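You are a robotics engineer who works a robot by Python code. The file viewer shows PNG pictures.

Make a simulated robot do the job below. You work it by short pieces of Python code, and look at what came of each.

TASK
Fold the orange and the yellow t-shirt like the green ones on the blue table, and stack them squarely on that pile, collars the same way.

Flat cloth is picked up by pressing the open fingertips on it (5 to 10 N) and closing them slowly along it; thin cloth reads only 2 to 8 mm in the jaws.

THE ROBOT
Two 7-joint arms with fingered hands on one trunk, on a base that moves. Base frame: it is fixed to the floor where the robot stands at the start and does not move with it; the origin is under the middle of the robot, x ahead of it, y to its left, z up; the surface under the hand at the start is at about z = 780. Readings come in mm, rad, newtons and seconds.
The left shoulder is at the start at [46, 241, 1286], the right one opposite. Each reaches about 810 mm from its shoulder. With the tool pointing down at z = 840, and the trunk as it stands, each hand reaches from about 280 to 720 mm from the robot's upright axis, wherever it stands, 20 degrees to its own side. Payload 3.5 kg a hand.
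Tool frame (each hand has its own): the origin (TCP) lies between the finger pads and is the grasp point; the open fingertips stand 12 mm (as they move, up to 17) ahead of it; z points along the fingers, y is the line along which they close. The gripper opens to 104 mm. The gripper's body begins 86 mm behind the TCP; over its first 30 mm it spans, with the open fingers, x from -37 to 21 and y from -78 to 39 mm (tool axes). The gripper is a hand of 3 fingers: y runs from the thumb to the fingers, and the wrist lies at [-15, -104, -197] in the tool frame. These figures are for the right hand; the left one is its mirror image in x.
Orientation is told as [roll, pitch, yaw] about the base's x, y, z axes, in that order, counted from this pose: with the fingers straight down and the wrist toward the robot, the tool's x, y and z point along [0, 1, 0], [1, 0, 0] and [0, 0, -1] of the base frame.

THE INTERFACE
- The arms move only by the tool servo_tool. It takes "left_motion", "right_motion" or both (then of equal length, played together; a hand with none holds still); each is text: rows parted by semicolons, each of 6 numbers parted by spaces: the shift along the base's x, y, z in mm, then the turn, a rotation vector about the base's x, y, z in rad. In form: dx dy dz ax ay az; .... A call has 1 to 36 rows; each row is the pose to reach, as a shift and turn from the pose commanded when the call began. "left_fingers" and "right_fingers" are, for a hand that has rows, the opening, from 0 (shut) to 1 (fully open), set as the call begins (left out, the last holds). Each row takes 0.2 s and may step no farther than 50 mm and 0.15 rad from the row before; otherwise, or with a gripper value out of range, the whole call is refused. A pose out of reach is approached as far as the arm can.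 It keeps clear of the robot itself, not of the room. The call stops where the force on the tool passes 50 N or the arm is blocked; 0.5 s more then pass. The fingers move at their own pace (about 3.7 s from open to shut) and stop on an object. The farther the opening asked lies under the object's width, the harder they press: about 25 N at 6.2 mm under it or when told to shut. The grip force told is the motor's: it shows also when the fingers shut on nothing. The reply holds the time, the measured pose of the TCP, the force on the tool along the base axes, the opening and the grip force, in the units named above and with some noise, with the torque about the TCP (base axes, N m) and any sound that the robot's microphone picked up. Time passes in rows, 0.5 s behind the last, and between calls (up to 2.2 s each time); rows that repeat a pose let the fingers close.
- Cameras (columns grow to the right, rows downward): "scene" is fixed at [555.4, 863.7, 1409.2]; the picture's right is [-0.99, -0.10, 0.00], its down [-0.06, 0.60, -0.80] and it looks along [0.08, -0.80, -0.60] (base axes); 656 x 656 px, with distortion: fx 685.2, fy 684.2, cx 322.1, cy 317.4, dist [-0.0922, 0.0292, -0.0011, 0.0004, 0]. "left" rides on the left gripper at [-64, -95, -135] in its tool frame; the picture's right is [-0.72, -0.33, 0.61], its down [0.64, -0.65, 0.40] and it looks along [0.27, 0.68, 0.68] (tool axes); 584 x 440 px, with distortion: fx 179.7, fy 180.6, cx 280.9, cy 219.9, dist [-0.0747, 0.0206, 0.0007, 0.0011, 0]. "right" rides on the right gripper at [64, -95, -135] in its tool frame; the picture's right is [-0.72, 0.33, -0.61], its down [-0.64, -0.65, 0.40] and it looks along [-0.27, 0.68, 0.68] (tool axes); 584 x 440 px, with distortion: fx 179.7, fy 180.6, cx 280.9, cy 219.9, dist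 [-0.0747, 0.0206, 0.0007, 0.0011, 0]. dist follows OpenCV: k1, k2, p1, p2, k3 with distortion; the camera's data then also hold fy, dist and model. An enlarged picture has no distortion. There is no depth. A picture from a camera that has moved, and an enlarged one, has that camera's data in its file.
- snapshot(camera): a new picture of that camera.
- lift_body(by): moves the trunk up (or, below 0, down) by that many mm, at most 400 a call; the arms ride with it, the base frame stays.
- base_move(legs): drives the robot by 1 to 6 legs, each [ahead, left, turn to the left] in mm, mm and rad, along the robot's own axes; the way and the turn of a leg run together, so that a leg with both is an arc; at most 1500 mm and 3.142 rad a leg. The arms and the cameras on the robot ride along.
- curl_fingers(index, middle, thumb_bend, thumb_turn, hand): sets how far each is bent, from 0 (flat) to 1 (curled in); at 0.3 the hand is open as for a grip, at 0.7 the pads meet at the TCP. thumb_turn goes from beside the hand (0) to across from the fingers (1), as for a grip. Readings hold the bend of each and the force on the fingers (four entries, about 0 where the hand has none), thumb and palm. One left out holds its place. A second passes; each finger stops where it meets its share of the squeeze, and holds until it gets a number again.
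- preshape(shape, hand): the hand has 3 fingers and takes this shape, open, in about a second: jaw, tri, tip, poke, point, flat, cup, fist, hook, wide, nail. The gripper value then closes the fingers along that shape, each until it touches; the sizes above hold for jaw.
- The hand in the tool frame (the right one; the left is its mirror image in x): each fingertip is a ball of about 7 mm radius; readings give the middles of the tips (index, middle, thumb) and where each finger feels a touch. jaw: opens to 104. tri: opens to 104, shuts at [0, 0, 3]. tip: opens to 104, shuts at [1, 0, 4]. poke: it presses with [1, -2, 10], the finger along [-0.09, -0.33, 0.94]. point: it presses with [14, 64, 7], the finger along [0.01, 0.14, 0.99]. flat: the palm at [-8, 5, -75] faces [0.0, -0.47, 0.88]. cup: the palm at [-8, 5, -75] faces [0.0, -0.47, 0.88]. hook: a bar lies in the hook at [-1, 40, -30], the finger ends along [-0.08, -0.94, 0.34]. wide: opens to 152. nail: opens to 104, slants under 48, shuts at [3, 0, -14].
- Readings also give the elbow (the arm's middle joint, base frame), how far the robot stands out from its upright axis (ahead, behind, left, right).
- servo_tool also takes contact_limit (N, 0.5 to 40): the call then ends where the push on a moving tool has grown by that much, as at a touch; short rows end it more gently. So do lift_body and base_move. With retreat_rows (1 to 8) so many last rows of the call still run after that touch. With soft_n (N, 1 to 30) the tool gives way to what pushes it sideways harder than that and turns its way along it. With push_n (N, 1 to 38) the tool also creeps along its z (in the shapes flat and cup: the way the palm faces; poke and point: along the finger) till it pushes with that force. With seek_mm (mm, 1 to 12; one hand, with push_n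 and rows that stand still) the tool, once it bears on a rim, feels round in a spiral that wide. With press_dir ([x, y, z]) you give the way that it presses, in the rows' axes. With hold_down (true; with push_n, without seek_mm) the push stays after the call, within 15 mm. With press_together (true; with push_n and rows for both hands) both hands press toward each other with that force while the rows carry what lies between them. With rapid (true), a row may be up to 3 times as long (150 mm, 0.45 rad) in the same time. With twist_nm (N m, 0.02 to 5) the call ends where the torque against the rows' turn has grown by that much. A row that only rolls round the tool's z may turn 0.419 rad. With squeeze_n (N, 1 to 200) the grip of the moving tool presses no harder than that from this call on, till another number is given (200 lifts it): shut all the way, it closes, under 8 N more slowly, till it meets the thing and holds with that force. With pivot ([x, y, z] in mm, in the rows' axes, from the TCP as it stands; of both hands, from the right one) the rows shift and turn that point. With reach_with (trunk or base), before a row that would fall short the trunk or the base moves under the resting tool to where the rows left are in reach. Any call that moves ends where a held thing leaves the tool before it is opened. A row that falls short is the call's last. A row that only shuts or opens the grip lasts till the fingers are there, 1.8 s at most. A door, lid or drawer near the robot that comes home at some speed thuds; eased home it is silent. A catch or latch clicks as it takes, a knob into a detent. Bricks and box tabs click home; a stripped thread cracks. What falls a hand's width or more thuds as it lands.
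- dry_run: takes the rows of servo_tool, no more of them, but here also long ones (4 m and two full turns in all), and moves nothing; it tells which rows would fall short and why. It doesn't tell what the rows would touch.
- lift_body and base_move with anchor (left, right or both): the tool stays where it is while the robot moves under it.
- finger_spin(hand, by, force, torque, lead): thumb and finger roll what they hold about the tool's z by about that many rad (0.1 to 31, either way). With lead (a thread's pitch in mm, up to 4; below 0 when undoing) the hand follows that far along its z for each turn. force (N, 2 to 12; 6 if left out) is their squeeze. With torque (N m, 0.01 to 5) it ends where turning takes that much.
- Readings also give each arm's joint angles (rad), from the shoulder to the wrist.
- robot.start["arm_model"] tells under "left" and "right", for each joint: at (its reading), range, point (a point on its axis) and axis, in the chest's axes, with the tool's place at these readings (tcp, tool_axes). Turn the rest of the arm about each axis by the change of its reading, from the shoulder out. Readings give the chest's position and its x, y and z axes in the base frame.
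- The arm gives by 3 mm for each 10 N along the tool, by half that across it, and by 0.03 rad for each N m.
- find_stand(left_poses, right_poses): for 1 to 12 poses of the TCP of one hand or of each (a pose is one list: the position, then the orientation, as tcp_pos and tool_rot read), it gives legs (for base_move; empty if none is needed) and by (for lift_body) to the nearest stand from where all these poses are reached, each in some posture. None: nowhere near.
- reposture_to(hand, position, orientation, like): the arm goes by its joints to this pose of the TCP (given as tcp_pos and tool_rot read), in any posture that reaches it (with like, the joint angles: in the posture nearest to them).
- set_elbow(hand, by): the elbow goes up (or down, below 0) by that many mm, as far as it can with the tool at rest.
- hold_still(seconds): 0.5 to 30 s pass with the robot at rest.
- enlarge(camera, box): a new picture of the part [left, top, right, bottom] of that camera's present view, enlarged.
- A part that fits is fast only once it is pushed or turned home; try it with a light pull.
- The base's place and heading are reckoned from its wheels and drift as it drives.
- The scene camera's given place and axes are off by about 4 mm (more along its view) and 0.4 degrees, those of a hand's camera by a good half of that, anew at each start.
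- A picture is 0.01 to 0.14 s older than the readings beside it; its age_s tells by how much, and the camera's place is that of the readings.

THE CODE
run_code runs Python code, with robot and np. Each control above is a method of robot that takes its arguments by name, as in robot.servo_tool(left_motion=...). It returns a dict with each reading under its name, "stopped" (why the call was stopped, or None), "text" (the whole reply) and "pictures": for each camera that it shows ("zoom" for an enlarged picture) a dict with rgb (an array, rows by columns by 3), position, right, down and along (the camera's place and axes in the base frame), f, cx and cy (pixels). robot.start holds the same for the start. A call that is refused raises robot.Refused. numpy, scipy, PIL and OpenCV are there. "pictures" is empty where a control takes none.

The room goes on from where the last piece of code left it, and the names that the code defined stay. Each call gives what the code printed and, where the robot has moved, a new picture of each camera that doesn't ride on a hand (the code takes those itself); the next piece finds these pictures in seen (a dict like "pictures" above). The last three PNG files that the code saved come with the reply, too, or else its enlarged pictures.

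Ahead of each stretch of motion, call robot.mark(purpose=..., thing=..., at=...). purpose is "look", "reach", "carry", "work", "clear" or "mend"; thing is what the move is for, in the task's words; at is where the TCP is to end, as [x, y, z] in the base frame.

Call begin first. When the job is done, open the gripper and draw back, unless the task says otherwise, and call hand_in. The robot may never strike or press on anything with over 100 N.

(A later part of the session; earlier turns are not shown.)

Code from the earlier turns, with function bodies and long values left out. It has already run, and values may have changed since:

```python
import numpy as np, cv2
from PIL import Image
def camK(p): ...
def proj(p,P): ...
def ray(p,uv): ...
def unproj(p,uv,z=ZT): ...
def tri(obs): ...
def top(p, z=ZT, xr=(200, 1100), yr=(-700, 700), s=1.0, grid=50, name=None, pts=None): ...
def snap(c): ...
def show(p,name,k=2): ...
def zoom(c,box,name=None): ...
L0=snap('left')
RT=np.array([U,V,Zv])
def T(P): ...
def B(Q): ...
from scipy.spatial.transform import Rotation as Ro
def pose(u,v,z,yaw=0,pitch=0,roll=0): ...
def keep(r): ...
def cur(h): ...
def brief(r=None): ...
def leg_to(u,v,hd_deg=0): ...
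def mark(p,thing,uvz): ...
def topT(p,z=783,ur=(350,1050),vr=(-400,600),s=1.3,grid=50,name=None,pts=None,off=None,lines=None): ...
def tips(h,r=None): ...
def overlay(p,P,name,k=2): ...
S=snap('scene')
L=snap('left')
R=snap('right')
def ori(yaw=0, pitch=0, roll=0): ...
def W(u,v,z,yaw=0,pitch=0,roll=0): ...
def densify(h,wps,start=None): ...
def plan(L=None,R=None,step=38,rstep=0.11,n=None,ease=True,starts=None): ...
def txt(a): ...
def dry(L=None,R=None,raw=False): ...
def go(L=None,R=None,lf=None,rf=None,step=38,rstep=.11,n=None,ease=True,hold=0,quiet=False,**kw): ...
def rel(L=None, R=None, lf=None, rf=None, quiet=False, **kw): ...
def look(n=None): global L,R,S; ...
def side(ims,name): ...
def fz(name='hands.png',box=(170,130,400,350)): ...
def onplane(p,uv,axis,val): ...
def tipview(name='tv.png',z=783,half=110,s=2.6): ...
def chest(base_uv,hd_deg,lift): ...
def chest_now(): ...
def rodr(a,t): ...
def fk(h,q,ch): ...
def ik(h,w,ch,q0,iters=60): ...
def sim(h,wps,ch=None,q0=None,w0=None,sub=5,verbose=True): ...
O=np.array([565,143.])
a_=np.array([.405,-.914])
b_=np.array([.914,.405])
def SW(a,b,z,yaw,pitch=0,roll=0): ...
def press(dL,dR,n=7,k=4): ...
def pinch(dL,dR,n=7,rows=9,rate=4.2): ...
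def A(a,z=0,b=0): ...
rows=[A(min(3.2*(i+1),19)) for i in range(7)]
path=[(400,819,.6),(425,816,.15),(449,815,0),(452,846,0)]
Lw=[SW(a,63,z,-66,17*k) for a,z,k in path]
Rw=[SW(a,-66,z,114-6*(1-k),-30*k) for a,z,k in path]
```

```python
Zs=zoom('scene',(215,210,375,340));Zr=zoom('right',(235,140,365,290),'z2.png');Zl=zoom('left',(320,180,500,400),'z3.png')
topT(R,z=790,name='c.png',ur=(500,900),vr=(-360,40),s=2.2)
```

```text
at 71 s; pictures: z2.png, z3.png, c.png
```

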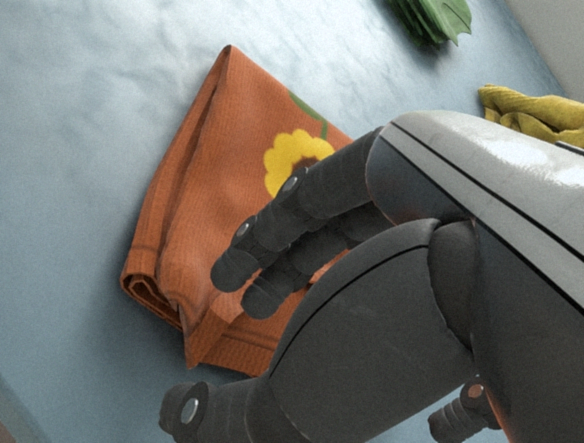

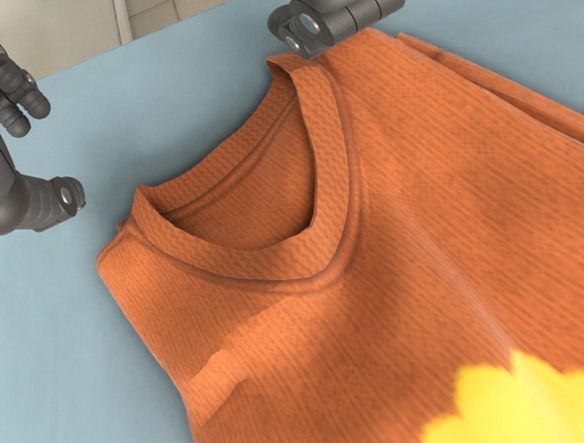

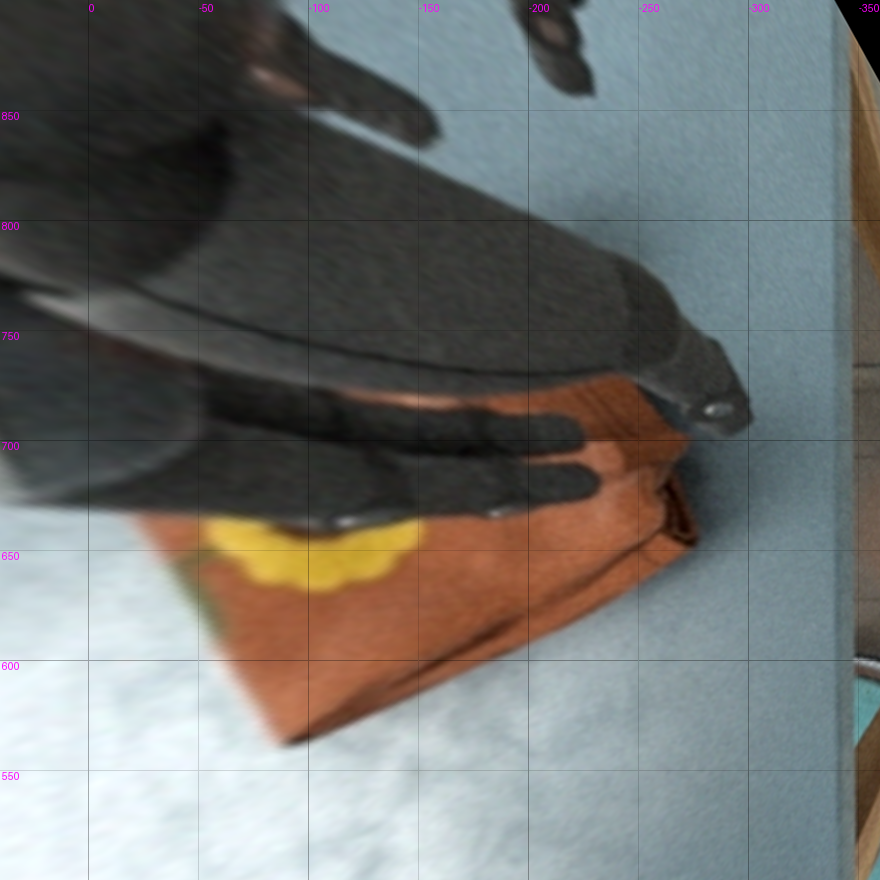

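```python
def AB(X):
    q=T(X);d=q[:2]-O;return np.array([d@a_,d@b_,q[2]]).round(0)
obs={'collarFar':[(Zs,(96,208)),(Zl,(136,186))],'collarNear':[(Zs,(290,152)),(Zl,(268,58)),(Zr,(188,370))],'shFar':[(Zs,(14,268)),(Zl,(96,263))],
'shNear':[(Zs,(343,131)),(Zr,(178,305))],'vneck':[(Zs,(262,250)),(Zl,(300,245))],'foldNear':[(Zs,(627,410)),(Zr,(229,45))],'hemNear':[(Zr,(125,275)),(Zl,(398,34))],'flowerTop':[(Zs,(305,277)),(Zl,(515,350))]}
for k,o in obs.items():
    X,e=tri(o);print(k,T(X).round(0),AB(X),np.round(e,1))
print(AB(unproj(Zs,[(228,530)],787)[0]))
```

```text
collarFar [ 774. -225.  814.] [420.  42. 814.] [0.3 0.3]
collarNear [ 698. -282.  803.] [442. -50. 803.] [5.2 4.9 2.4]
shFar [ 805. -192.  806.] [403.  84. 806.] [0.7 0.7]
shNear [ 673. -280.  817.] [431. -73. 817.] [1.6 1.6]
vneck [ 710. -195.  811.] [367.  -4. 811.] [5.2 5.2]
foldNear [564. -99. 795.] [221. -98. 795.] [0.1 0.1]
hemNear [ 653. -275.  792.] [417. -89. 792.] [0.9 0.9]
flowerTop [ 683. -167.  816.] [331. -18. 816.] [4.9 4.9]
[227.  65. 787.]
at 71 s; pictures: none, as the robot has not moved
```

```python
Lw=[SW(420,58,856,-72),SW(385,55,852,-78),SW(370,53,832,-80)]
Rw=[SW(440,-85,862,50),SW(405,-78,860,-20),SW(388,-66,836,-43)]
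dry(Lw+[SW(385,53,795,-80),SW(370,53,900,-80)],Rw+[SW(388,-66,795,-43),SW(370,-66,900,-43)])
sim('right',Rw+[SW(388,-66,795,-43)]);
```

```text
every row is in reach
right [ 666. -294.  862.] err 0/0.00 worst 0 q [ 1.17  0.97 -1.18  2.11  1.11 -1.01  0.23] elb [ 452. -614. 1048.] wr [ 610. -383. 1059.]
right [ 658. -259.  860.] err 0/0.00 worst 0 q [ 1.32  0.56 -1.45  2.18  0.58 -1.88  1.8 ] elb [ 532. -515. 1035.] wr [ 554. -237. 1057.]
right [ 662. -238.  836.] err 0/0.00 worst 0 q [ 1.44  0.35 -1.63  1.96  0.77 -1.98  2.28] elb [ 562. -457. 1055.] wr [ 575. -178. 1033.]
right [ 662. -238.  795.] err 0/0.00 worst 0 q [ 1.38  0.34 -1.69  1.89  0.69 -1.9   2.3 ] elb [ 557. -454. 1036.] wr [ 575. -178.  992.]
at 71 s; pictures: scene
```

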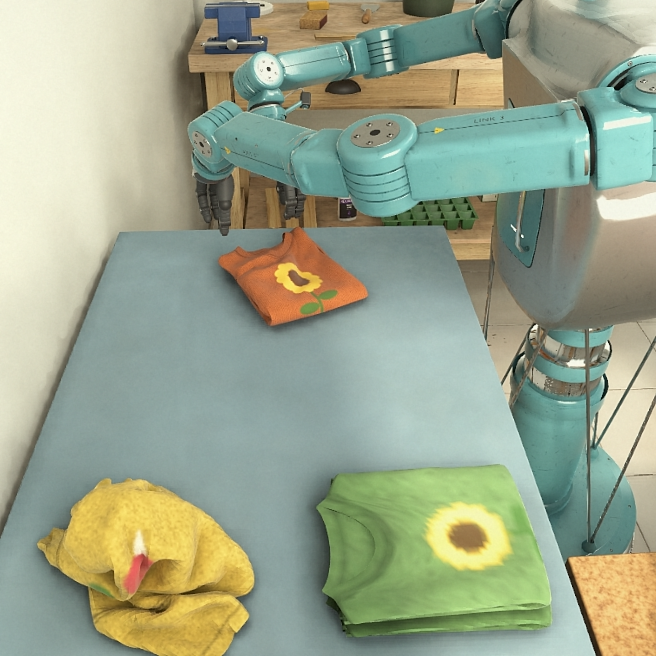

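```python
mark('reach','folded orange t-shirt, open end',[770,-188,797])
r=go(Lw,Rw,lf=.40,rf=.40,rstep=.135)
look();tipview(z=805);fz();
```

```text
t 76.2 stopped: None
  left uvz [ 763.4 -174.4  832.1] rpy [ -0.   -0.3 -79.8] F [0.2, -0.2, 0.0] w 41.8 gf 0.0 ff [0.0, 0.1, 0.0, 0.0, 0.0, 0.0] elb [ 567.  133. 1052.]
     q [1.422, 0.197, -1.405, 1.127, 1.593, -0.96, -0.611] tips [[-6.6, 28.1, 3.4], [10.8, 28.2, 4.0], [0.4, -27.9, 2.8]]
  right uvz [ 662.5 -238.8  835.3] rpy [  0.   -0.1 -43. ] F [-0.1, -0.1, 0.2] w 42.2 gf 0.0 ff [0.0, 0.0, 0.0, 0.0, 0.1, 0.0] elb [ 557. -457. 1043.]
     q [1.395, 0.356, -1.583, 1.951, 0.721, -2.011, 2.244] tips [[6.0, 28.5, 4.1], [-11.1, 27.8, 3.5], [0.1, -29.5, 3.1]]
  base uv [ 199.  -142.4] hdg 0.41 chest [ 262. -141. 1148.] pitch 10.3 travel [-242.0, 512.0]
  > left joints allow a turn about the tool's z of: [0.524, -1.396]
  > right joints allow a turn about the tool's z of: [0.698, -1.92]
at 76 s; pictures: scene, tv.png, hands.png
```

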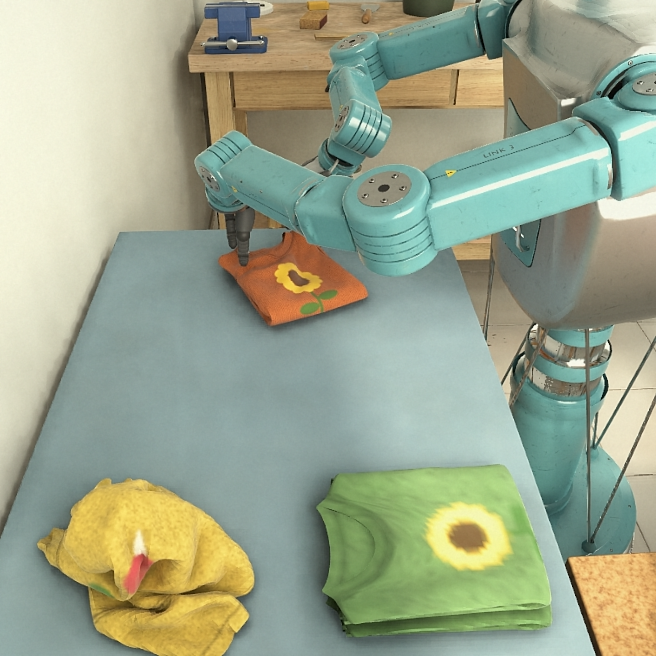

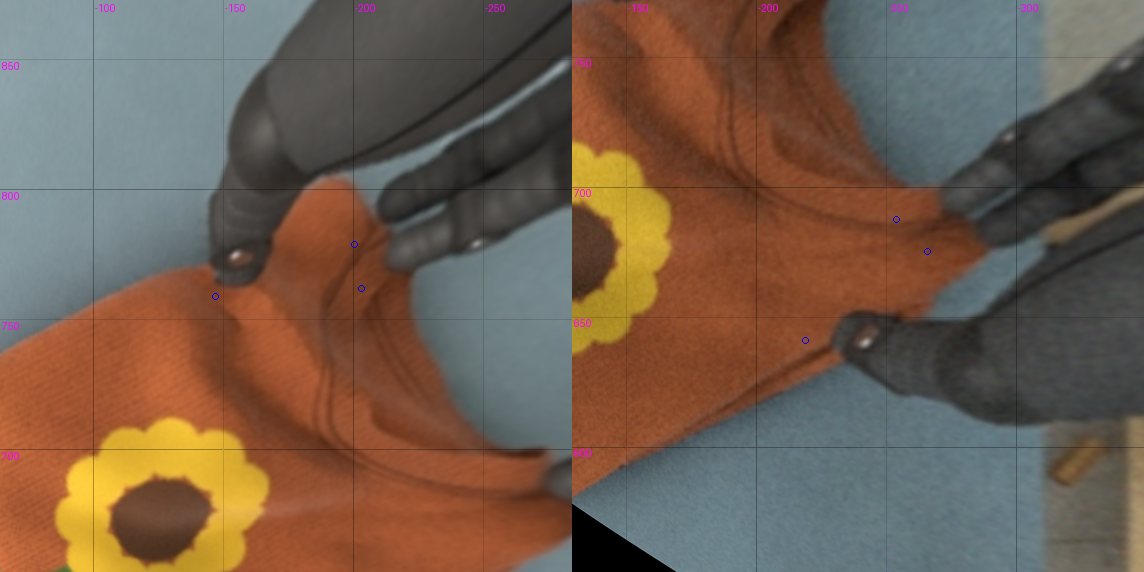

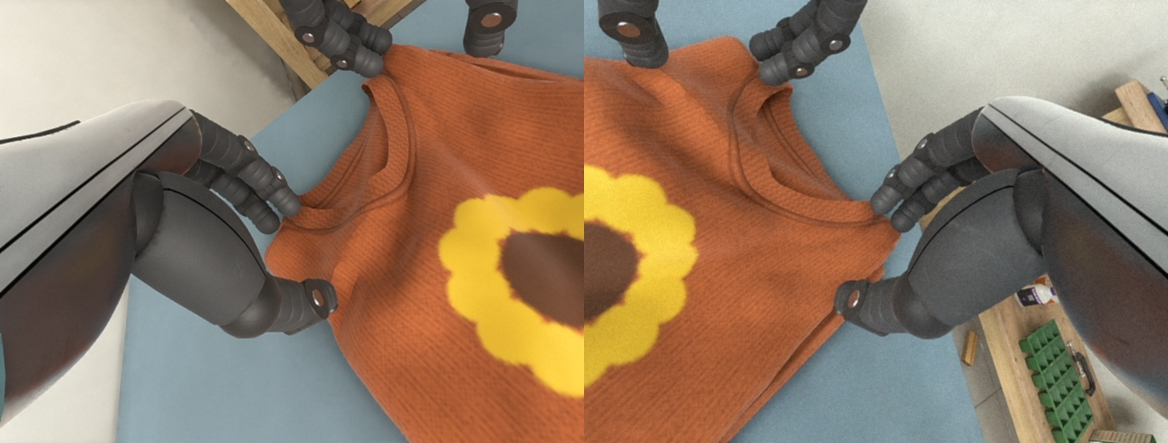

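```python
rowsL=[A(0,-8),A(5,-16),A(11,-22),A(14,-27),A(14,-30)]+[A(14,-31)]*4
rowsR=[A(0,-9,1),A(0,-17,2),A(0,-24,3),A(0,-30,3),A(0,-33,3)]+[A(0,-34,3)]*4
r=rel(rowsL,rowsR,push_n=8)
fz('h0.png')
dl=-(ori(-80).apply([1,0,0])@RT.T)[:2];dr=-(ori(-43).apply([1,0,0])@RT.T)[:2];print(dl,dr)
```

```text
t 78.5 stopped: None
  left uvz [ 768.6 -187.4  798.1] rpy [  0.1  -0.2 -79.8] F [-0.7, 2.2, 7.2] w 40.0 gf 0.2 ff [0.0, 0.1, 0.1, 0.0, 0.1, 0.0] elb [ 563.  107. 1036.]
     q [1.365, 0.11, -1.396, 0.972, 1.587, -0.927, -0.705] tips [[-6.6, 28.1, 3.4], [10.8, 28.2, 4.0], [-0.3, -29.3, 3.1]]
  right uvz [ 664.2 -237.1  798.3] rpy [  0.1  -0.2 -42.9] F [-1.6, -0.9, 8.6] w 41.3 gf 0.1 ff [0.0, 0.0, 0.0, 0.0, 0.0, 0.1] elb [ 551. -454. 1024.]
     q [1.332, 0.344, -1.627, 1.881, 0.639, -1.939, 2.239] tips [[6.0, 28.5, 4.1], [-11.1, 27.8, 3.5], [0.3, -28.0, 2.7]]
  base uv [ 199.  -142.4] hdg 0.41 chest [ 261. -140. 1149.] pitch 10.2 travel [-242.0, 512.0]
  > left joints allow a turn about the tool's z of: [0.349, -1.396]
  > right joints allow a turn about the tool's z of: [0.873, -1.92]
[-0.17364818  0.98480775] [-0.7313537   0.68199836]
at 79 s; pictures: scene, h0.png
```

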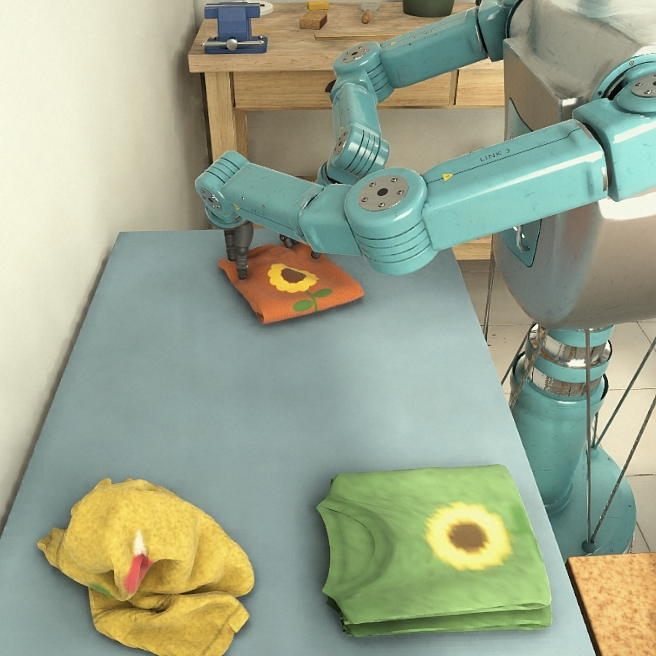

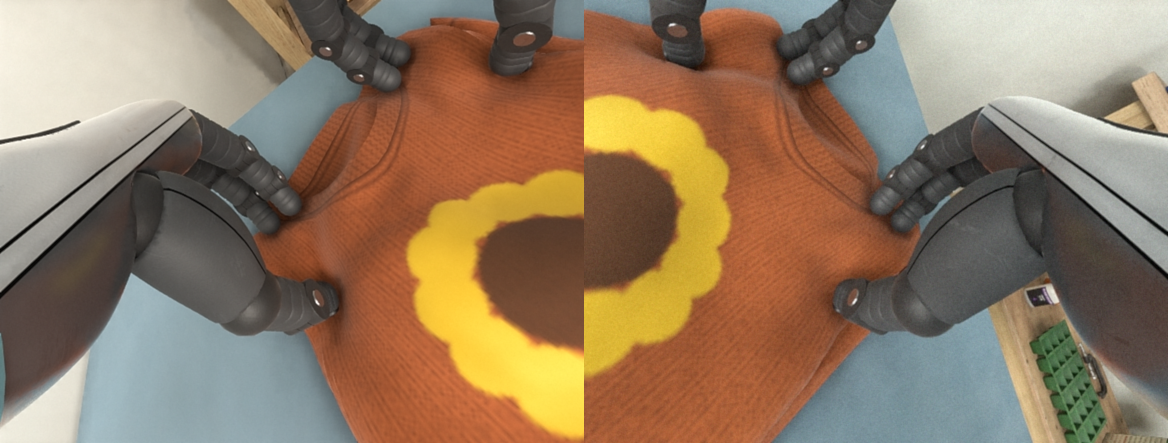

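```python
r=pinch([0,0],[0,0],n=8,rows=10)
mark('carry','folded orange t-shirt',[740,-140,900])
r=rel([A(-1,6),A(-3,16),A(-7,32),A(-14,52),A(-22,72),A(-28,86),A(-30,90)],[A(-1,6),A(-3,16),A(-7,32),A(-14,52),A(-22,72),A(-28,86),A(-30,90)])
look();fz();zoom('scene',(200,170,400,350),'z1.png');
```

```text
t 85.3 stopped: None
  left uvz [ 768.1 -189.1  798.6] rpy [  0.1  -0.4 -79.9] F [0.4, -1.1, 6.7] w 0.0 gf 24.9 ff [0.1, 0.0, 0.0, 0.1, 0.0, 0.1] elb [ 563.  107. 1036.]
     q [1.365, 0.108, -1.395, 0.976, 1.587, -0.925, -0.703] tips [[-6.0, -0.6, 3.3], [12.4, 0.2, 4.1], [1.2, -17.1, 3.2]]
  right uvz [ 665.4 -237.4  799.2] rpy [  0.3  -0.2 -43. ] F [1.0, 0.8, 8.5] w 0.3 gf 24.4 ff [0.0, 0.1, 0.1, 0.0, 0.0, 0.0] elb [ 551. -455. 1024.]
     q [1.332, 0.346, -1.623, 1.883, 0.635, -1.937, 2.239] tips [[5.5, 4.9, 4.2], [-10.9, 4.5, 4.3], [0.7, -15.5, 2.9]]
  base uv [ 199.  -142.4] hdg 0.41 chest [ 261. -141. 1149.] pitch 10.2 travel [-242.0, 512.0]
  > left joints allow a turn about the tool's z of: [0.349, -1.396]
  > right joints allow a turn about the tool's z of: [0.873, -1.92]
t 87.5 stopped: None
  left uvz [ 756.3 -159.7  884.4] rpy [  0.   -0.2 -79.8] F [-0.6, -1.0, -0.5] w 0.0 gf 25.2 ff [0.0, 0.0, 0.0, 0.1, 0.0, 0.1] elb [ 569.  158. 1075.]
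     q [1.492, 0.279, -1.367, 1.272, 1.599, -1.04, -0.513] tips [[-6.0, -0.6, 3.3], [11.9, -0.3, 5.6], [0.5, -15.6, 3.1]]
  right uvz [ 652.2 -210.   884.8] rpy [  0.   -0.1 -43. ] F [0.5, 0.7, -0.4] w 0.5 gf 24.9 ff [0.0, 0.1, 0.1, 0.0, 0.0, 0.0] elb [ 582. -424. 1131.]
     q [1.723, 0.244, -1.758, 1.963, 1.07, -1.916, 2.45] tips [[6.4, 2.5, 4.3], [-6.1, 4.0, 4.7], [1.8, -16.3, 3.0]]
  base uv [ 199.  -142.4] hdg 0.41 chest [ 262. -141. 1148.] pitch 10.3 travel [-242.0, 512.0]
  > left joints allow a turn about the tool's z of: [0.698, -1.396]
  > right joints allow a turn about the tool's z of: [0.698, -1.92]
at 88 s; pictures: scene, hands.png, z1.png
```

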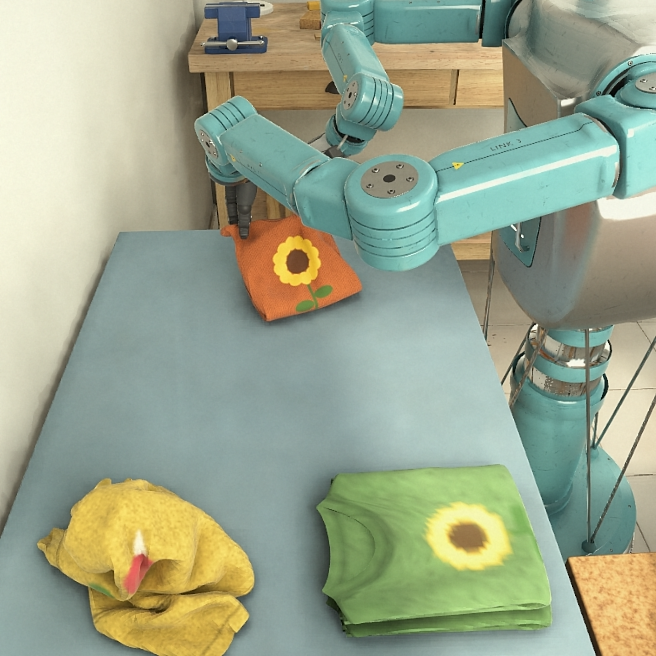

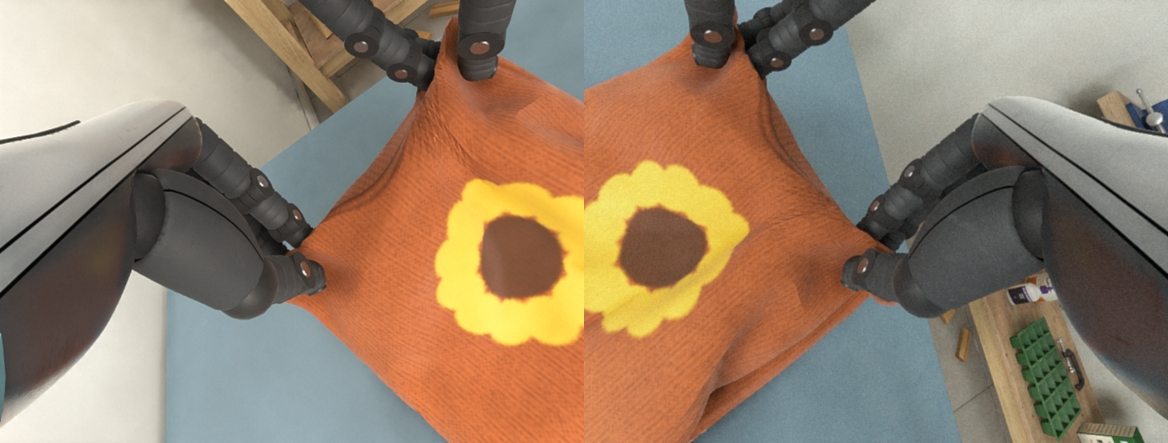

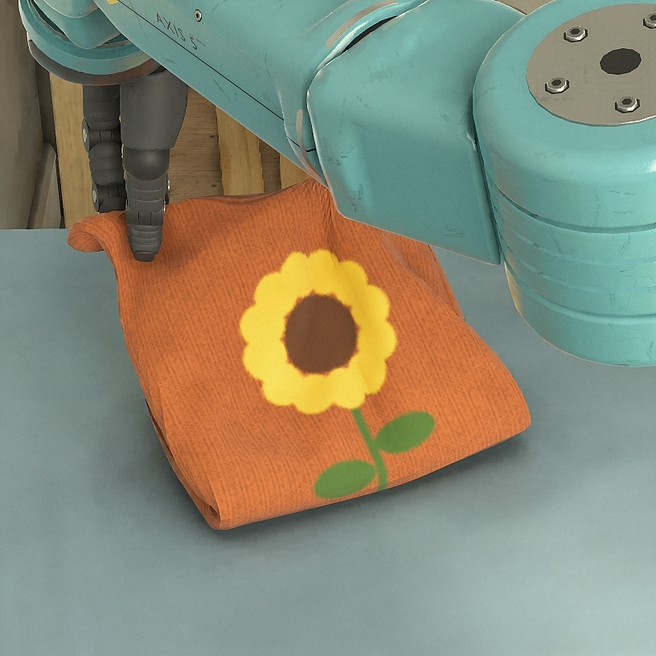

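```python
pl=T(cur('left')[0]);pr=T(cur('right')[0]);d=pl-pr;print('span',np.linalg.norm(d[:2]),np.degrees(np.arctan2(d[1],d[0])))
for bu,bv,hd,lift in [(110,110,0,0),(110,110,15,0),(100,100,25,0)]:
    ch=chest((bu,bv),hd,lift);print('---',bu,bv,hd,lift)
    sim('left',[W(500,419,1020,-15),W(442,419,985,-15),W(540,419,920,-15),W(605,419,835,-15)],ch)
    sim('right',[W(500,303,1020,22),W(442,303,985,22),W(540,303,920,22),W(605,303,835,22)],ch);
print(T(unproj(L0,[(596/2,692/2),(698/2,878/2),(370/2,878/2)],780)).round(0))
```

```text
span 115.65500421512249 25.81754751404685
--- 110 110 0 0
left [ 500.  419. 1020.] err 0/0.00 worst 0 q [ 1.27  1.5  -1.47  2.34  0.91 -0.89  0.79] elb [ 203.  649. 1271.] wr [ 403.  461. 1217.]
left [442. 419. 985.] err 0/0.00 worst 0 q [ 1.15  1.62 -1.58  2.48  0.63 -0.79  0.96] elb [ 167.  653. 1280.] wr [ 345.  461. 1182.]
left [540. 419. 920.] err 0/0.00 worst 0 q [ 1.14  1.29 -1.6   2.05  0.65 -0.7   0.91] elb [ 254.  632. 1232.] wr [ 443.  461. 1117.]
left [605. 419. 835.] err 0/0.00 worst 0 q [ 1.07  1.   -1.65  1.59  0.66 -0.5   0.86] elb [ 311.  590. 1184.] wr [ 508.  461. 1032.]
right [ 500.  303. 1020.] err 0/0.00 worst 0 q [ 1.65 -0.28 -1.81  1.51  0.93 -1.28  1.58] elb [ 438.  -21. 1283.] wr [ 409.  250. 1217.]
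right [442. 303. 985.] err 0/0.00 worst 0 q [ 1.59 -0.33 -1.88  1.63  0.84 -1.36  1.77] elb [ 431.   -6. 1264.] wr [ 351.  250. 1182.]
right [540. 303. 920.] err 0/0.00 worst 0 q [ 1.46 -0.33 -1.99  1.22  0.82 -1.05  1.53] elb [ 426.   -8. 1225.] wr [ 449.  250. 1117.]
right [605. 303. 835.] err 12/0.02 worst 12 q [ 1.02 -0.38 -1.57  0.68  0.43 -0.84  1.05] elb [ 375.    7. 1129.] wr [ 507.  235. 1035.]
--- 110 110 15 0
left [ 500.  419. 1020.] err 0/0.00 worst 0 q [ 1.35  1.06 -1.47  2.11  0.99 -0.97  0.66] elb [ 188.  638. 1240.] wr [ 403.  461. 1217.]
left [442. 419. 985.] err 0/0.00 worst 0 q [ 1.23  1.2  -1.52  2.29  0.8  -0.91  0.77] elb [ 143.  648. 1233.] wr [ 345.  461. 1182.]
left [540. 419. 920.] err 0/0.00 worst 0 q [ 1.2   0.89 -1.56  1.81  0.83 -0.76  0.64] elb [ 222.  613. 1196.] wr [ 443.  461. 1117.]
left [605. 419. 835.] err 0/0.00 worst 0 q [ 1.13  0.6  -1.62  1.29  0.95 -0.53  0.44] elb [ 276.  557. 1157.] wr [ 508.  461. 1032.]
right [ 500.  303. 1020.] err 0/0.00 worst 0 q [ 1.68 -0.   -1.83  1.76  0.9  -1.4   1.79] elb [ 500.   -4. 1290.] wr [ 409.  250. 1217.]
right [442. 303. 985.] err 0/0.00 worst 0 q [ 1.61 -0.1  -1.89  1.84  0.83 -1.49  1.96] elb [ 489.   21. 1267.] wr [ 351.  250. 1182.]
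right [540. 303. 920.] err 0/0.00 worst 0 q [ 1.51 -0.03 -1.99  1.52  0.74 -1.18  1.77] elb [ 494.   -0. 1235.] wr [ 449.  250. 1117.]
right [605. 303. 835.] err 0/0.00 worst 0 q [ 1.32 -0.1  -2.07  1.04  0.72 -0.88  1.6 ] elb [ 470.   16. 1180.] wr [ 514.  250. 1032.]
--- 100 100 25 0
left [ 500.  419. 1020.] err 0/0.00 worst 0 q [ 1.39  0.78 -1.48  1.88  1.09 -0.95  0.49] elb [ 165.  608. 1231.] wr [ 403.  461. 1217.]
left [442. 419. 985.] err 0/0.00 worst 0 q [ 1.29  0.93 -1.52  2.07  0.93 -0.91  0.59] elb [ 119.  622. 1218.] wr [ 345.  461. 1182.]
left [540. 419. 920.] err 0/0.00 worst 0 q [ 1.25  0.61 -1.56  1.55  1.   -0.74  0.41] elb [ 197.  576. 1185.] wr [ 443.  461. 1117.]
left [605. 419. 835.] err 0/0.00 worst 0 q [ 1.15  0.28 -1.57  0.91  1.27 -0.53 -0.01] elb [ 255.  498. 1146.] wr [ 508.  460. 1032.]
right [ 500.  303. 1020.] err 0/0.00 worst 0 q [ 1.69  0.17 -1.85  1.87  0.9  -1.46  1.87] elb [ 527.    8. 1293.] wr [ 409.  250. 1217.]
right [442. 303. 985.] err 0/0.00 worst 0 q [ 1.61  0.06 -1.9   1.92  0.83 -1.55  2.05] elb [ 513.   38. 1268.] wr [ 351.  250. 1182.]
right [540. 303. 920.] err 0/0.00 worst 0 q [ 1.52  0.15 -2.    1.64  0.72 -1.24  1.86] elb [ 522.    9. 1239.] wr [ 449.  250. 1117.]
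right [605. 303. 835.] err 0/0.00 worst 0 q [ 1.35  0.1  -2.07  1.22  0.67 -0.94  1.74] elb [ 505.   17. 1188.] wr [ 514.  250. 1032.]
[[389. 365. 780.]
 [254. 354. 780.]
 [393. 766. 780.]]
at 88 s; pictures: none, as the robot has not moved
```

```python
def pair(c,ang,span,yl,yr,pitch=0):
    # c centre (u,v,z); ang = direction right->left in deg ; yl,yr hand yaw relative to ang-90
    e=np.array([np.cos(np.radians(ang)),np.sin(np.radians(ang)),0]);c=np.array(c,float)
    Rp=Ro.from_rotvec(B(e)*np.radians(pitch))
    l=W(*(c+e*span/2),ang-90+yl);r=W(*(c-e*span/2),ang-90+yr)
    return (l[0],Rp*l[1]),(r[0],Rp*r[1])
def pairpath(ps): 
    z=[pair(*p) for p in ps]; return [a for a,b in z],[b for a,b in z]
mark('carry','folded orange t-shirt to the green pile',[605,419,835])
r=keep(robot.lift_body(by=135));brief()
pl=T(cur('left')[0]);pr=T(cur('right')[0]);c0=(pl+pr)/2;SP=116;YL=-15.6;YR=21.2
c1=np.array([637,6,1022])
Lw,Rw=pairpath([(c0+(c1-c0)*s,25.8+(75.4-25.8)*s,SP,YL,YR) for s in (.25,.5,.75,1)])
dry(Lw,Rw)
r=go(Lw,Rw,step=24,rstep=.08)
look();zoom('scene',(200,100,450,380),'z1.png');
```

```text
t 89.8 stopped: None
  left uvz [ 756.7 -159.5 1018.1] rpy [ -0.1   0.1 -79.8] F [-0.6, -0.4, -0.3] w 0.0 gf 24.6 ff [0.1, 0.0, 0.0, 0.0, 0.0, 0.0] elb [ 525.  100. 1168.]
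     q [1.204, 0.066, -0.874, 0.998, 1.246, -1.323, -0.726] tips [[-6.0, -0.6, 3.3], [11.9, -0.3, 5.6], [0.5, -15.6, 3.1]]
  right uvz [ 652.5 -209.8 1019.3] rpy [ -0.1   0.  -43. ] F [0.6, 0.7, 0.1] w 0.3 gf 25.1 ff [0.0, 0.0, 0.0, 0.0, 0.0, 0.0] elb [ 539. -428. 1219.]
     q [1.433, 0.257, -1.557, 1.829, 0.857, -2.011, 2.208] tips [[6.4, 2.5, 4.3], [-6.1, 4.0, 4.7], [1.8, -16.3, 3.0]]
  base uv [ 199.1 -142.3] hdg 0.41 chest [ 225. -141. 1282.] pitch 4.3 travel [-377.0, 377.0]
every row is in reach
t 93.2 stopped: None
  left uvz [ 651.6   61.9 1022.6] rpy [  0.2   0.  -30.3] F [0.7, -1.1, -1.2] w 0.0 gf 24.9 ff [0.0, 0.0, 0.0, 0.0, 0.0, 0.0] elb [ 386.  315. 1121.]
     q [0.705, 0.843, -0.62, 2.129, 0.908, -1.368, 0.346] tips [[-6.0, -0.6, 3.3], [12.0, 0.6, 5.2], [2.6, -15.8, 3.0]]
  right uvz [ 622.   -50.2 1022.7] rpy [ 0.3 -0.1  6.6] F [-0.6, 0.8, 0.0] w 0.0 gf 24.9 ff [0.0, 0.1, 0.1, 0.0, 0.1, 0.0] elb [ 548. -354. 1264.]
     q [1.609, 0.007, -1.735, 1.768, 0.855, -1.497, 1.738] tips [[7.3, 3.7, 4.5], [-6.8, 2.0, 4.3], [5.3, -15.4, 4.0]]
  base uv [ 199.  -142.4] hdg 0.41 chest [ 225. -141. 1281.] pitch 4.3 travel [-377.0, 377.0]
  > left joints allow a turn about the tool's z of: [3.491, -1.047]
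  > right joints allow a turn about the tool's z of: [1.222, -2.793]
at 94 s; pictures: scene, z1.png
```

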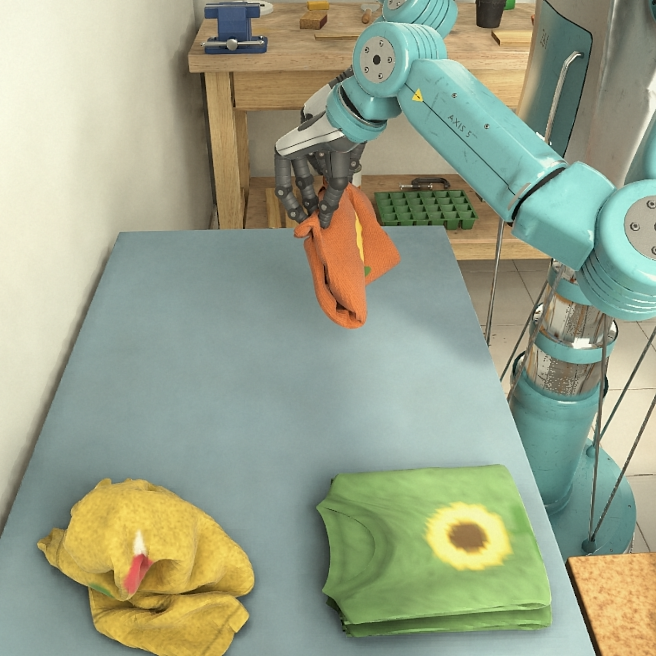

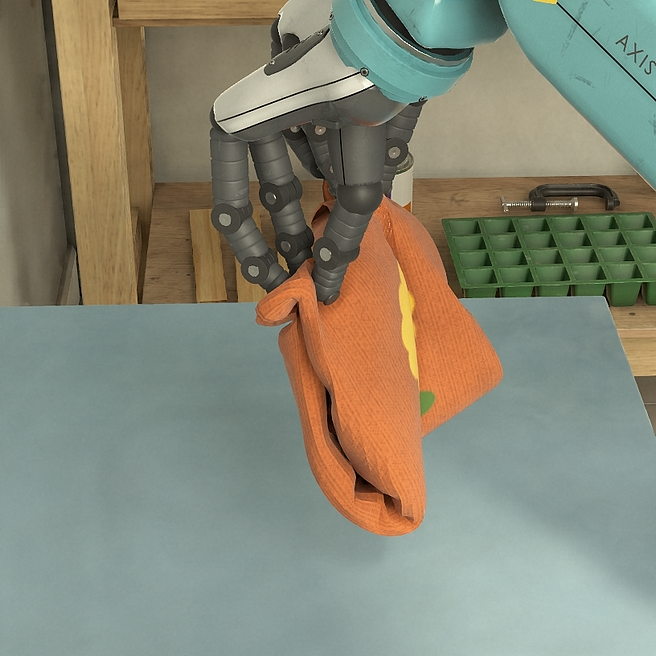

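```python
r=keep(robot.base_move(legs=[leg_to(115,105,15)]));brief()
look();show(L,'a.png');show(R,'b.png');zoom('scene',(330,250,656,656),'z1.png');
```

```text
t 96.3 stopped: None
  left uvz [ 502.4  414.3 1022.6] rpy [ -0.   -0.1 -15.7] F [0.7, -0.9, -0.1] w 0.0 gf 24.5 ff [0.0, 0.1, 0.0, 0.0, 0.1, 0.1] elb [ 181.  592. 1121.]
     q [0.702, 0.845, -0.618, 2.131, 0.911, -1.367, 0.344] tips [[-6.0, -0.6, 3.3], [12.0, 0.6, 5.2], [2.7, -16.3, 3.2]]
  right uvz [ 502.6  298.5 1022.6] rpy [ 0.   0.  21.2] F [-0.7, 1.0, -0.1] w 0.0 gf 24.8 ff [0.0, 0.0, 0.0, 0.0, 0.0, 0.0] elb [ 507.  -13. 1264.]
     q [1.609, 0.003, -1.735, 1.765, 0.859, -1.501, 1.737] tips [[6.1, 4.2, 3.5], [-6.8, 2.0, 4.3], [6.0, -16.4, 4.8]]
  base uv [112.9 103.7] hdg 14.79 chest [ 141.  110. 1281.] pitch 4.3 travel [-375.0, 379.0]
at 98 s; pictures: scene, a.png, b.png, z1.png
```

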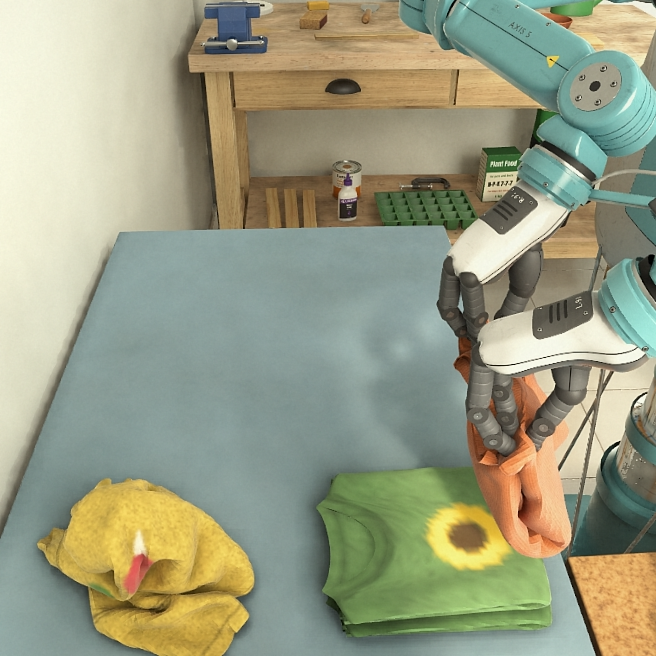

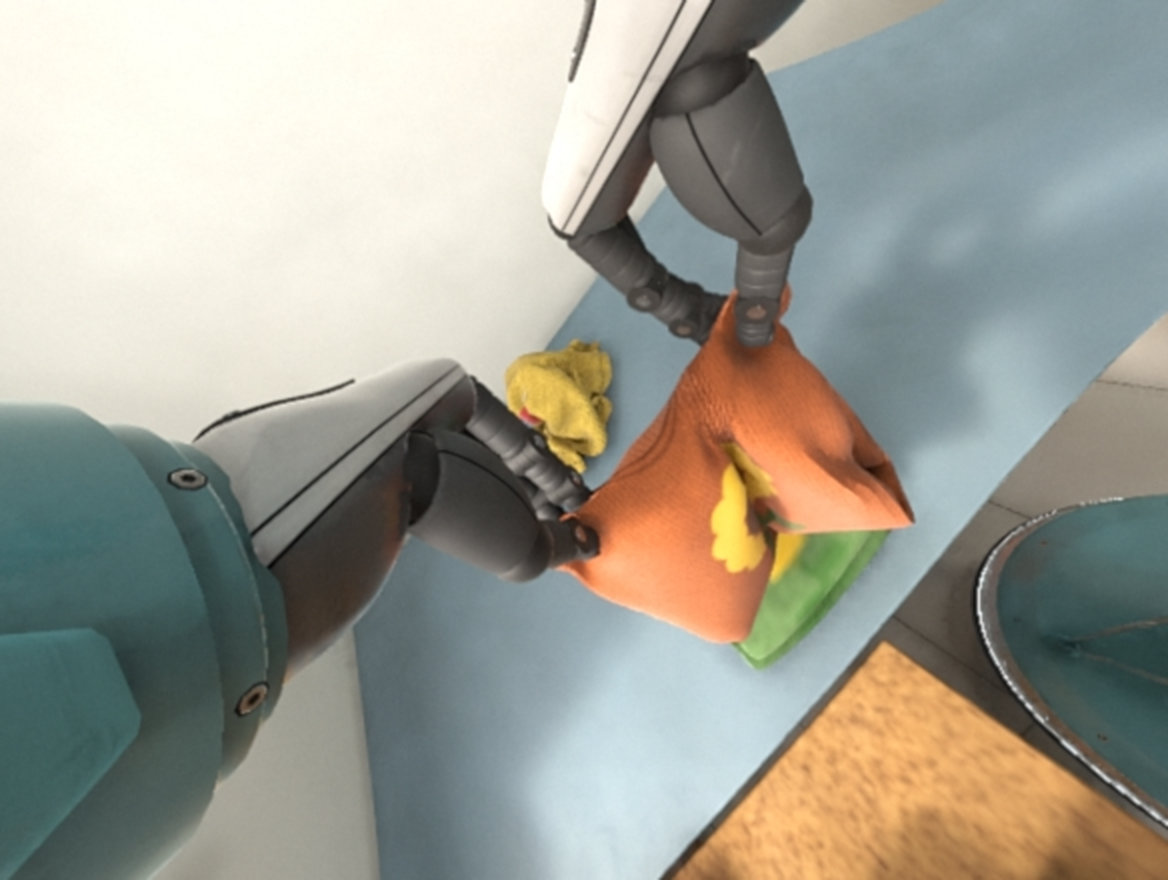

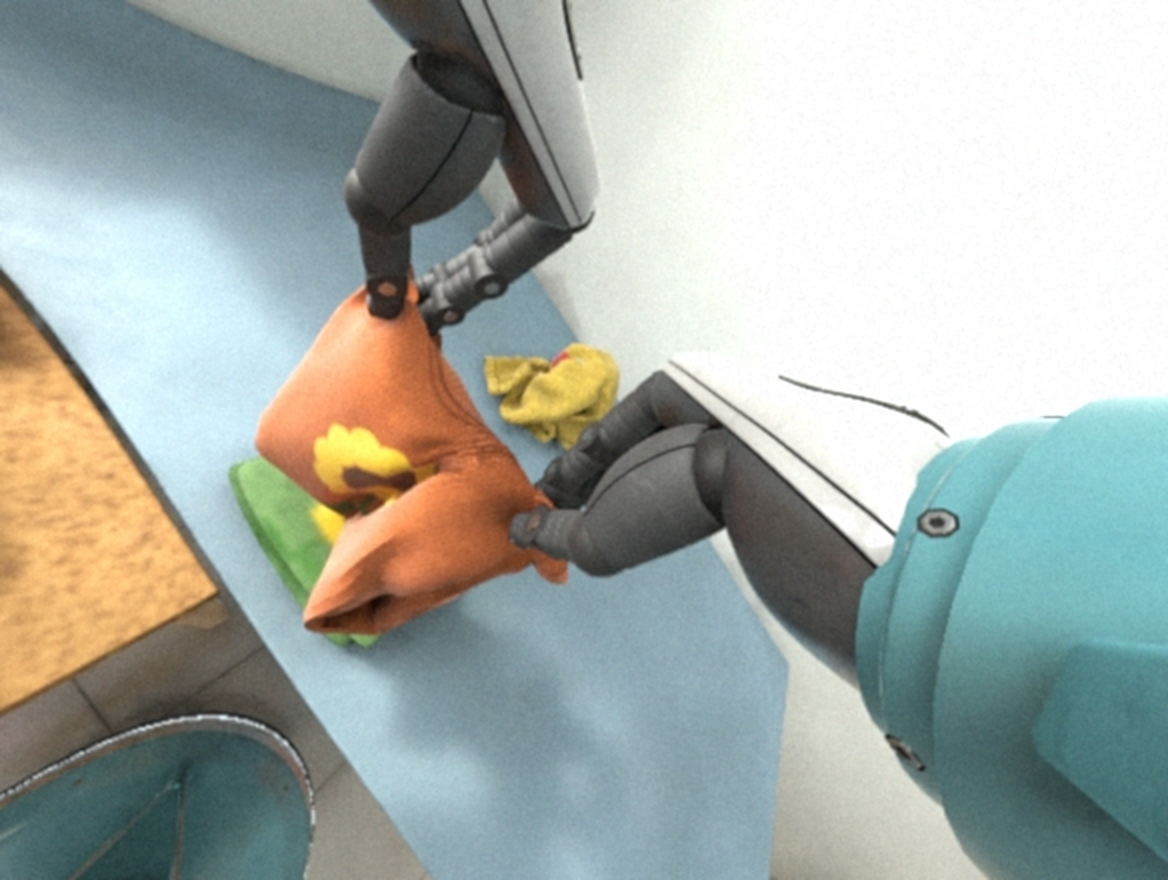

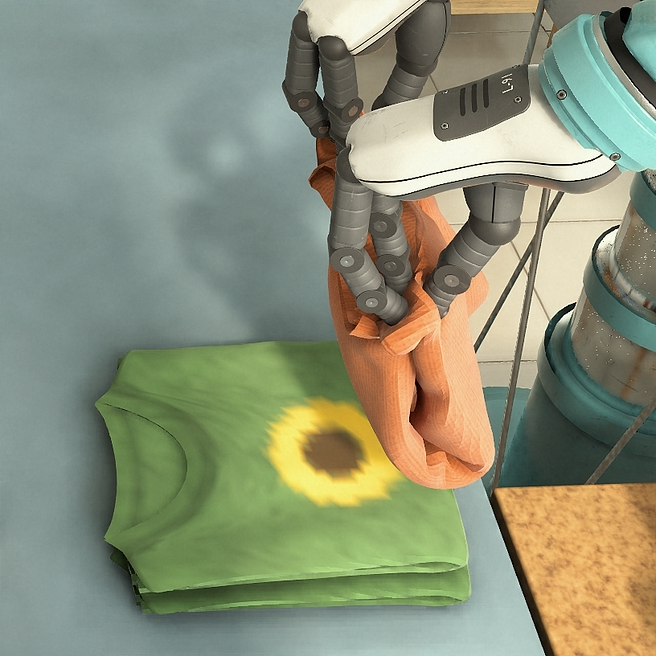

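```python
def h2(q): return (q[0]/2-.25,q[1]/2-.25)
for nm,(a,b) in {'botL':((742,640),(258,443)),'botR':((912,521),(306,622)),'botMid':((778,531),(348,514)),'pileNL':((757,668),(230,472))}.items():
    X,e=tri([(L,h2(a)),(R,h2(b))]);print(nm,T(X).round(0),np.round(e,1))
side([topT(L,z=810,ur=(380,720),vr=(200,520),s=2),topT(R,z=810,ur=(380,720),vr=(200,520),s=2)],'_.png')
PILE=[(443,270),(633,273),(629,453),(440,442)]
topT(L,z=811,name='a.png',ur=(380,720),vr=(200,520),s=2,pts=PILE);topT(R,z=811,name='b.png',ur=(380,720),vr=(200,520),s=2,pts=PILE)
side([np.array(Image.open('a.png')),np.array(Image.open('b.png'))],'c.png')
Zs=zoom('scene',(420,280,600,480));overlay(Zs,np.r_[tips('left'),tips('right')],'a.png',1.3)
import os;os.remove('_.png');os.remove('b.png')
```

```text
botL [439. 424. 900.] [0.9 0.9]
botR [411. 318. 920.] [0.1 0.1]
botMid [460. 359. 906.] [0.1 0.1]
pileNL [434. 451. 792.] [1.5 1.5]
at 99 s; pictures: c.png, a.png
```

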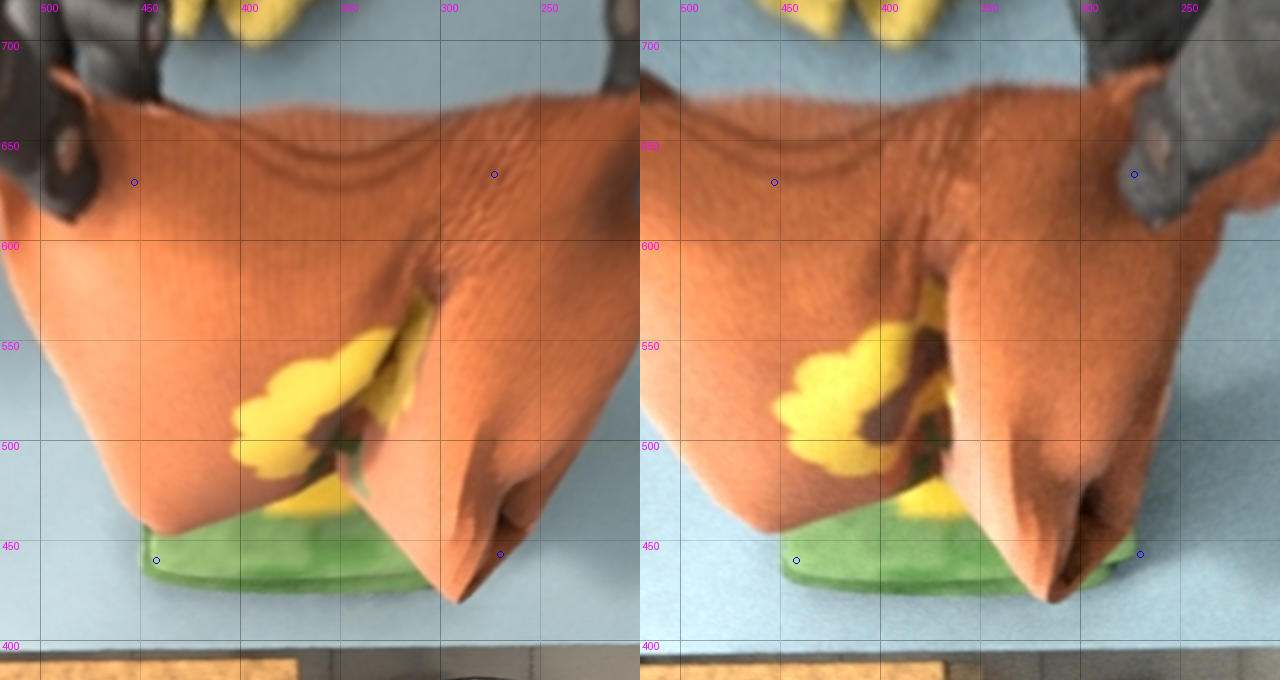

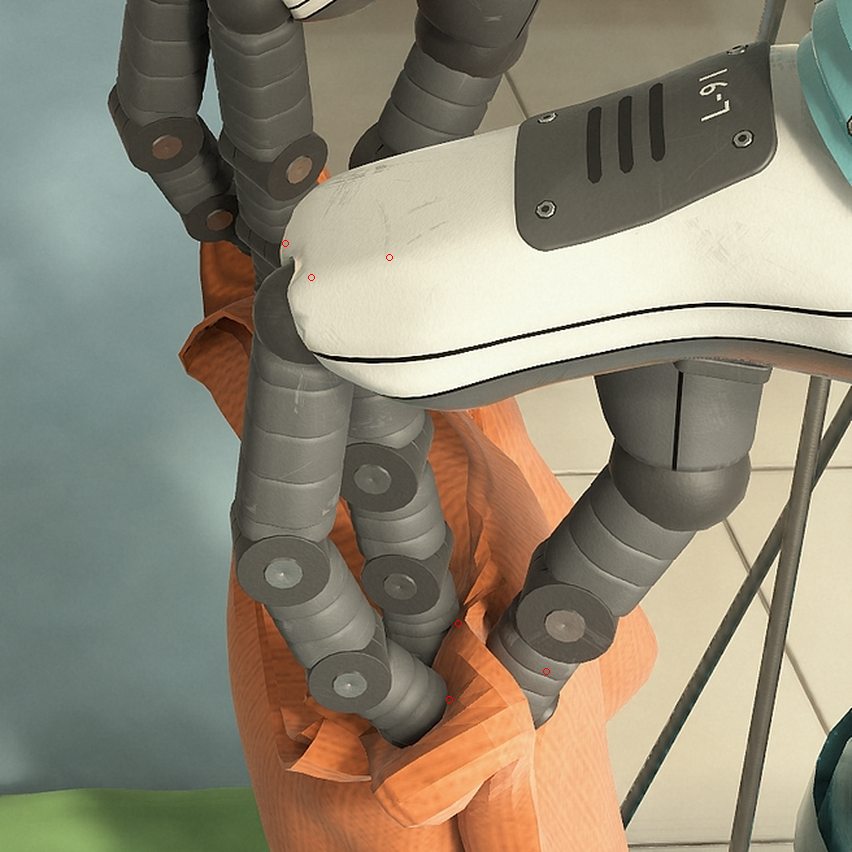

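```python
Lw,Rw=pairpath([((476,360,975),90,SP,YL,YR,2),((470,361,935),90,SP,YL,YR,5),((505,362,902),90,SP,YL,YR,8),((540,362,866),90,SP,YL,YR,6),((558,362,845),90,SP,YL,YR,3)])
dry(Lw,Rw)
r=go(Lw,Rw,step=16)
look();show(L,'a.png');show(R,'b.png');zoom('scene',(300,356,600,656),'z1.png');
```

```text
every row is in reach
t 102.7 stopped: None
  left uvz [557.7 419.9 845.8] rpy [ -0.7   2.9 -15.6] F [0.1, -1.0, 2.6] w 0.0 gf 24.9 ff [0.0, 0.0, 0.1, 0.1, 0.1, 0.0] elb [ 202.  535. 1067.]
     q [0.607, 0.602, -0.777, 1.55, 0.749, -0.983, 0.08] tips [[-6.0, -0.6, 3.3], [10.5, 0.8, 5.8], [2.7, -16.3, 3.2]]
  right uvz [557.1 304.7 846.3] rpy [ 1.1  2.8 21.5] F [-1.5, 1.2, 4.1] w 0.0 gf 24.8 ff [0.1, 0.0, 0.0, 0.1, 0.0, 0.1] elb [ 471.  -11. 1141.]
     q [1.185, -0.031, -1.77, 1.246, 0.548, -1.141, 1.51] tips [[6.0, 2.9, 3.9], [-11.6, -2.7, 4.5], [6.0, -16.4, 4.8]]
  base uv [112.8 104.1] hdg 14.79 chest [ 141.  110. 1282.] pitch 4.3 travel [-375.0, 379.0]
  > left joints allow a turn about the tool's z of: [1.396, -1.222]
  > right joints allow a turn about the tool's z of: [0.698, -0.873]
at 104 s; pictures: scene, a.png, b.png, z1.png
```

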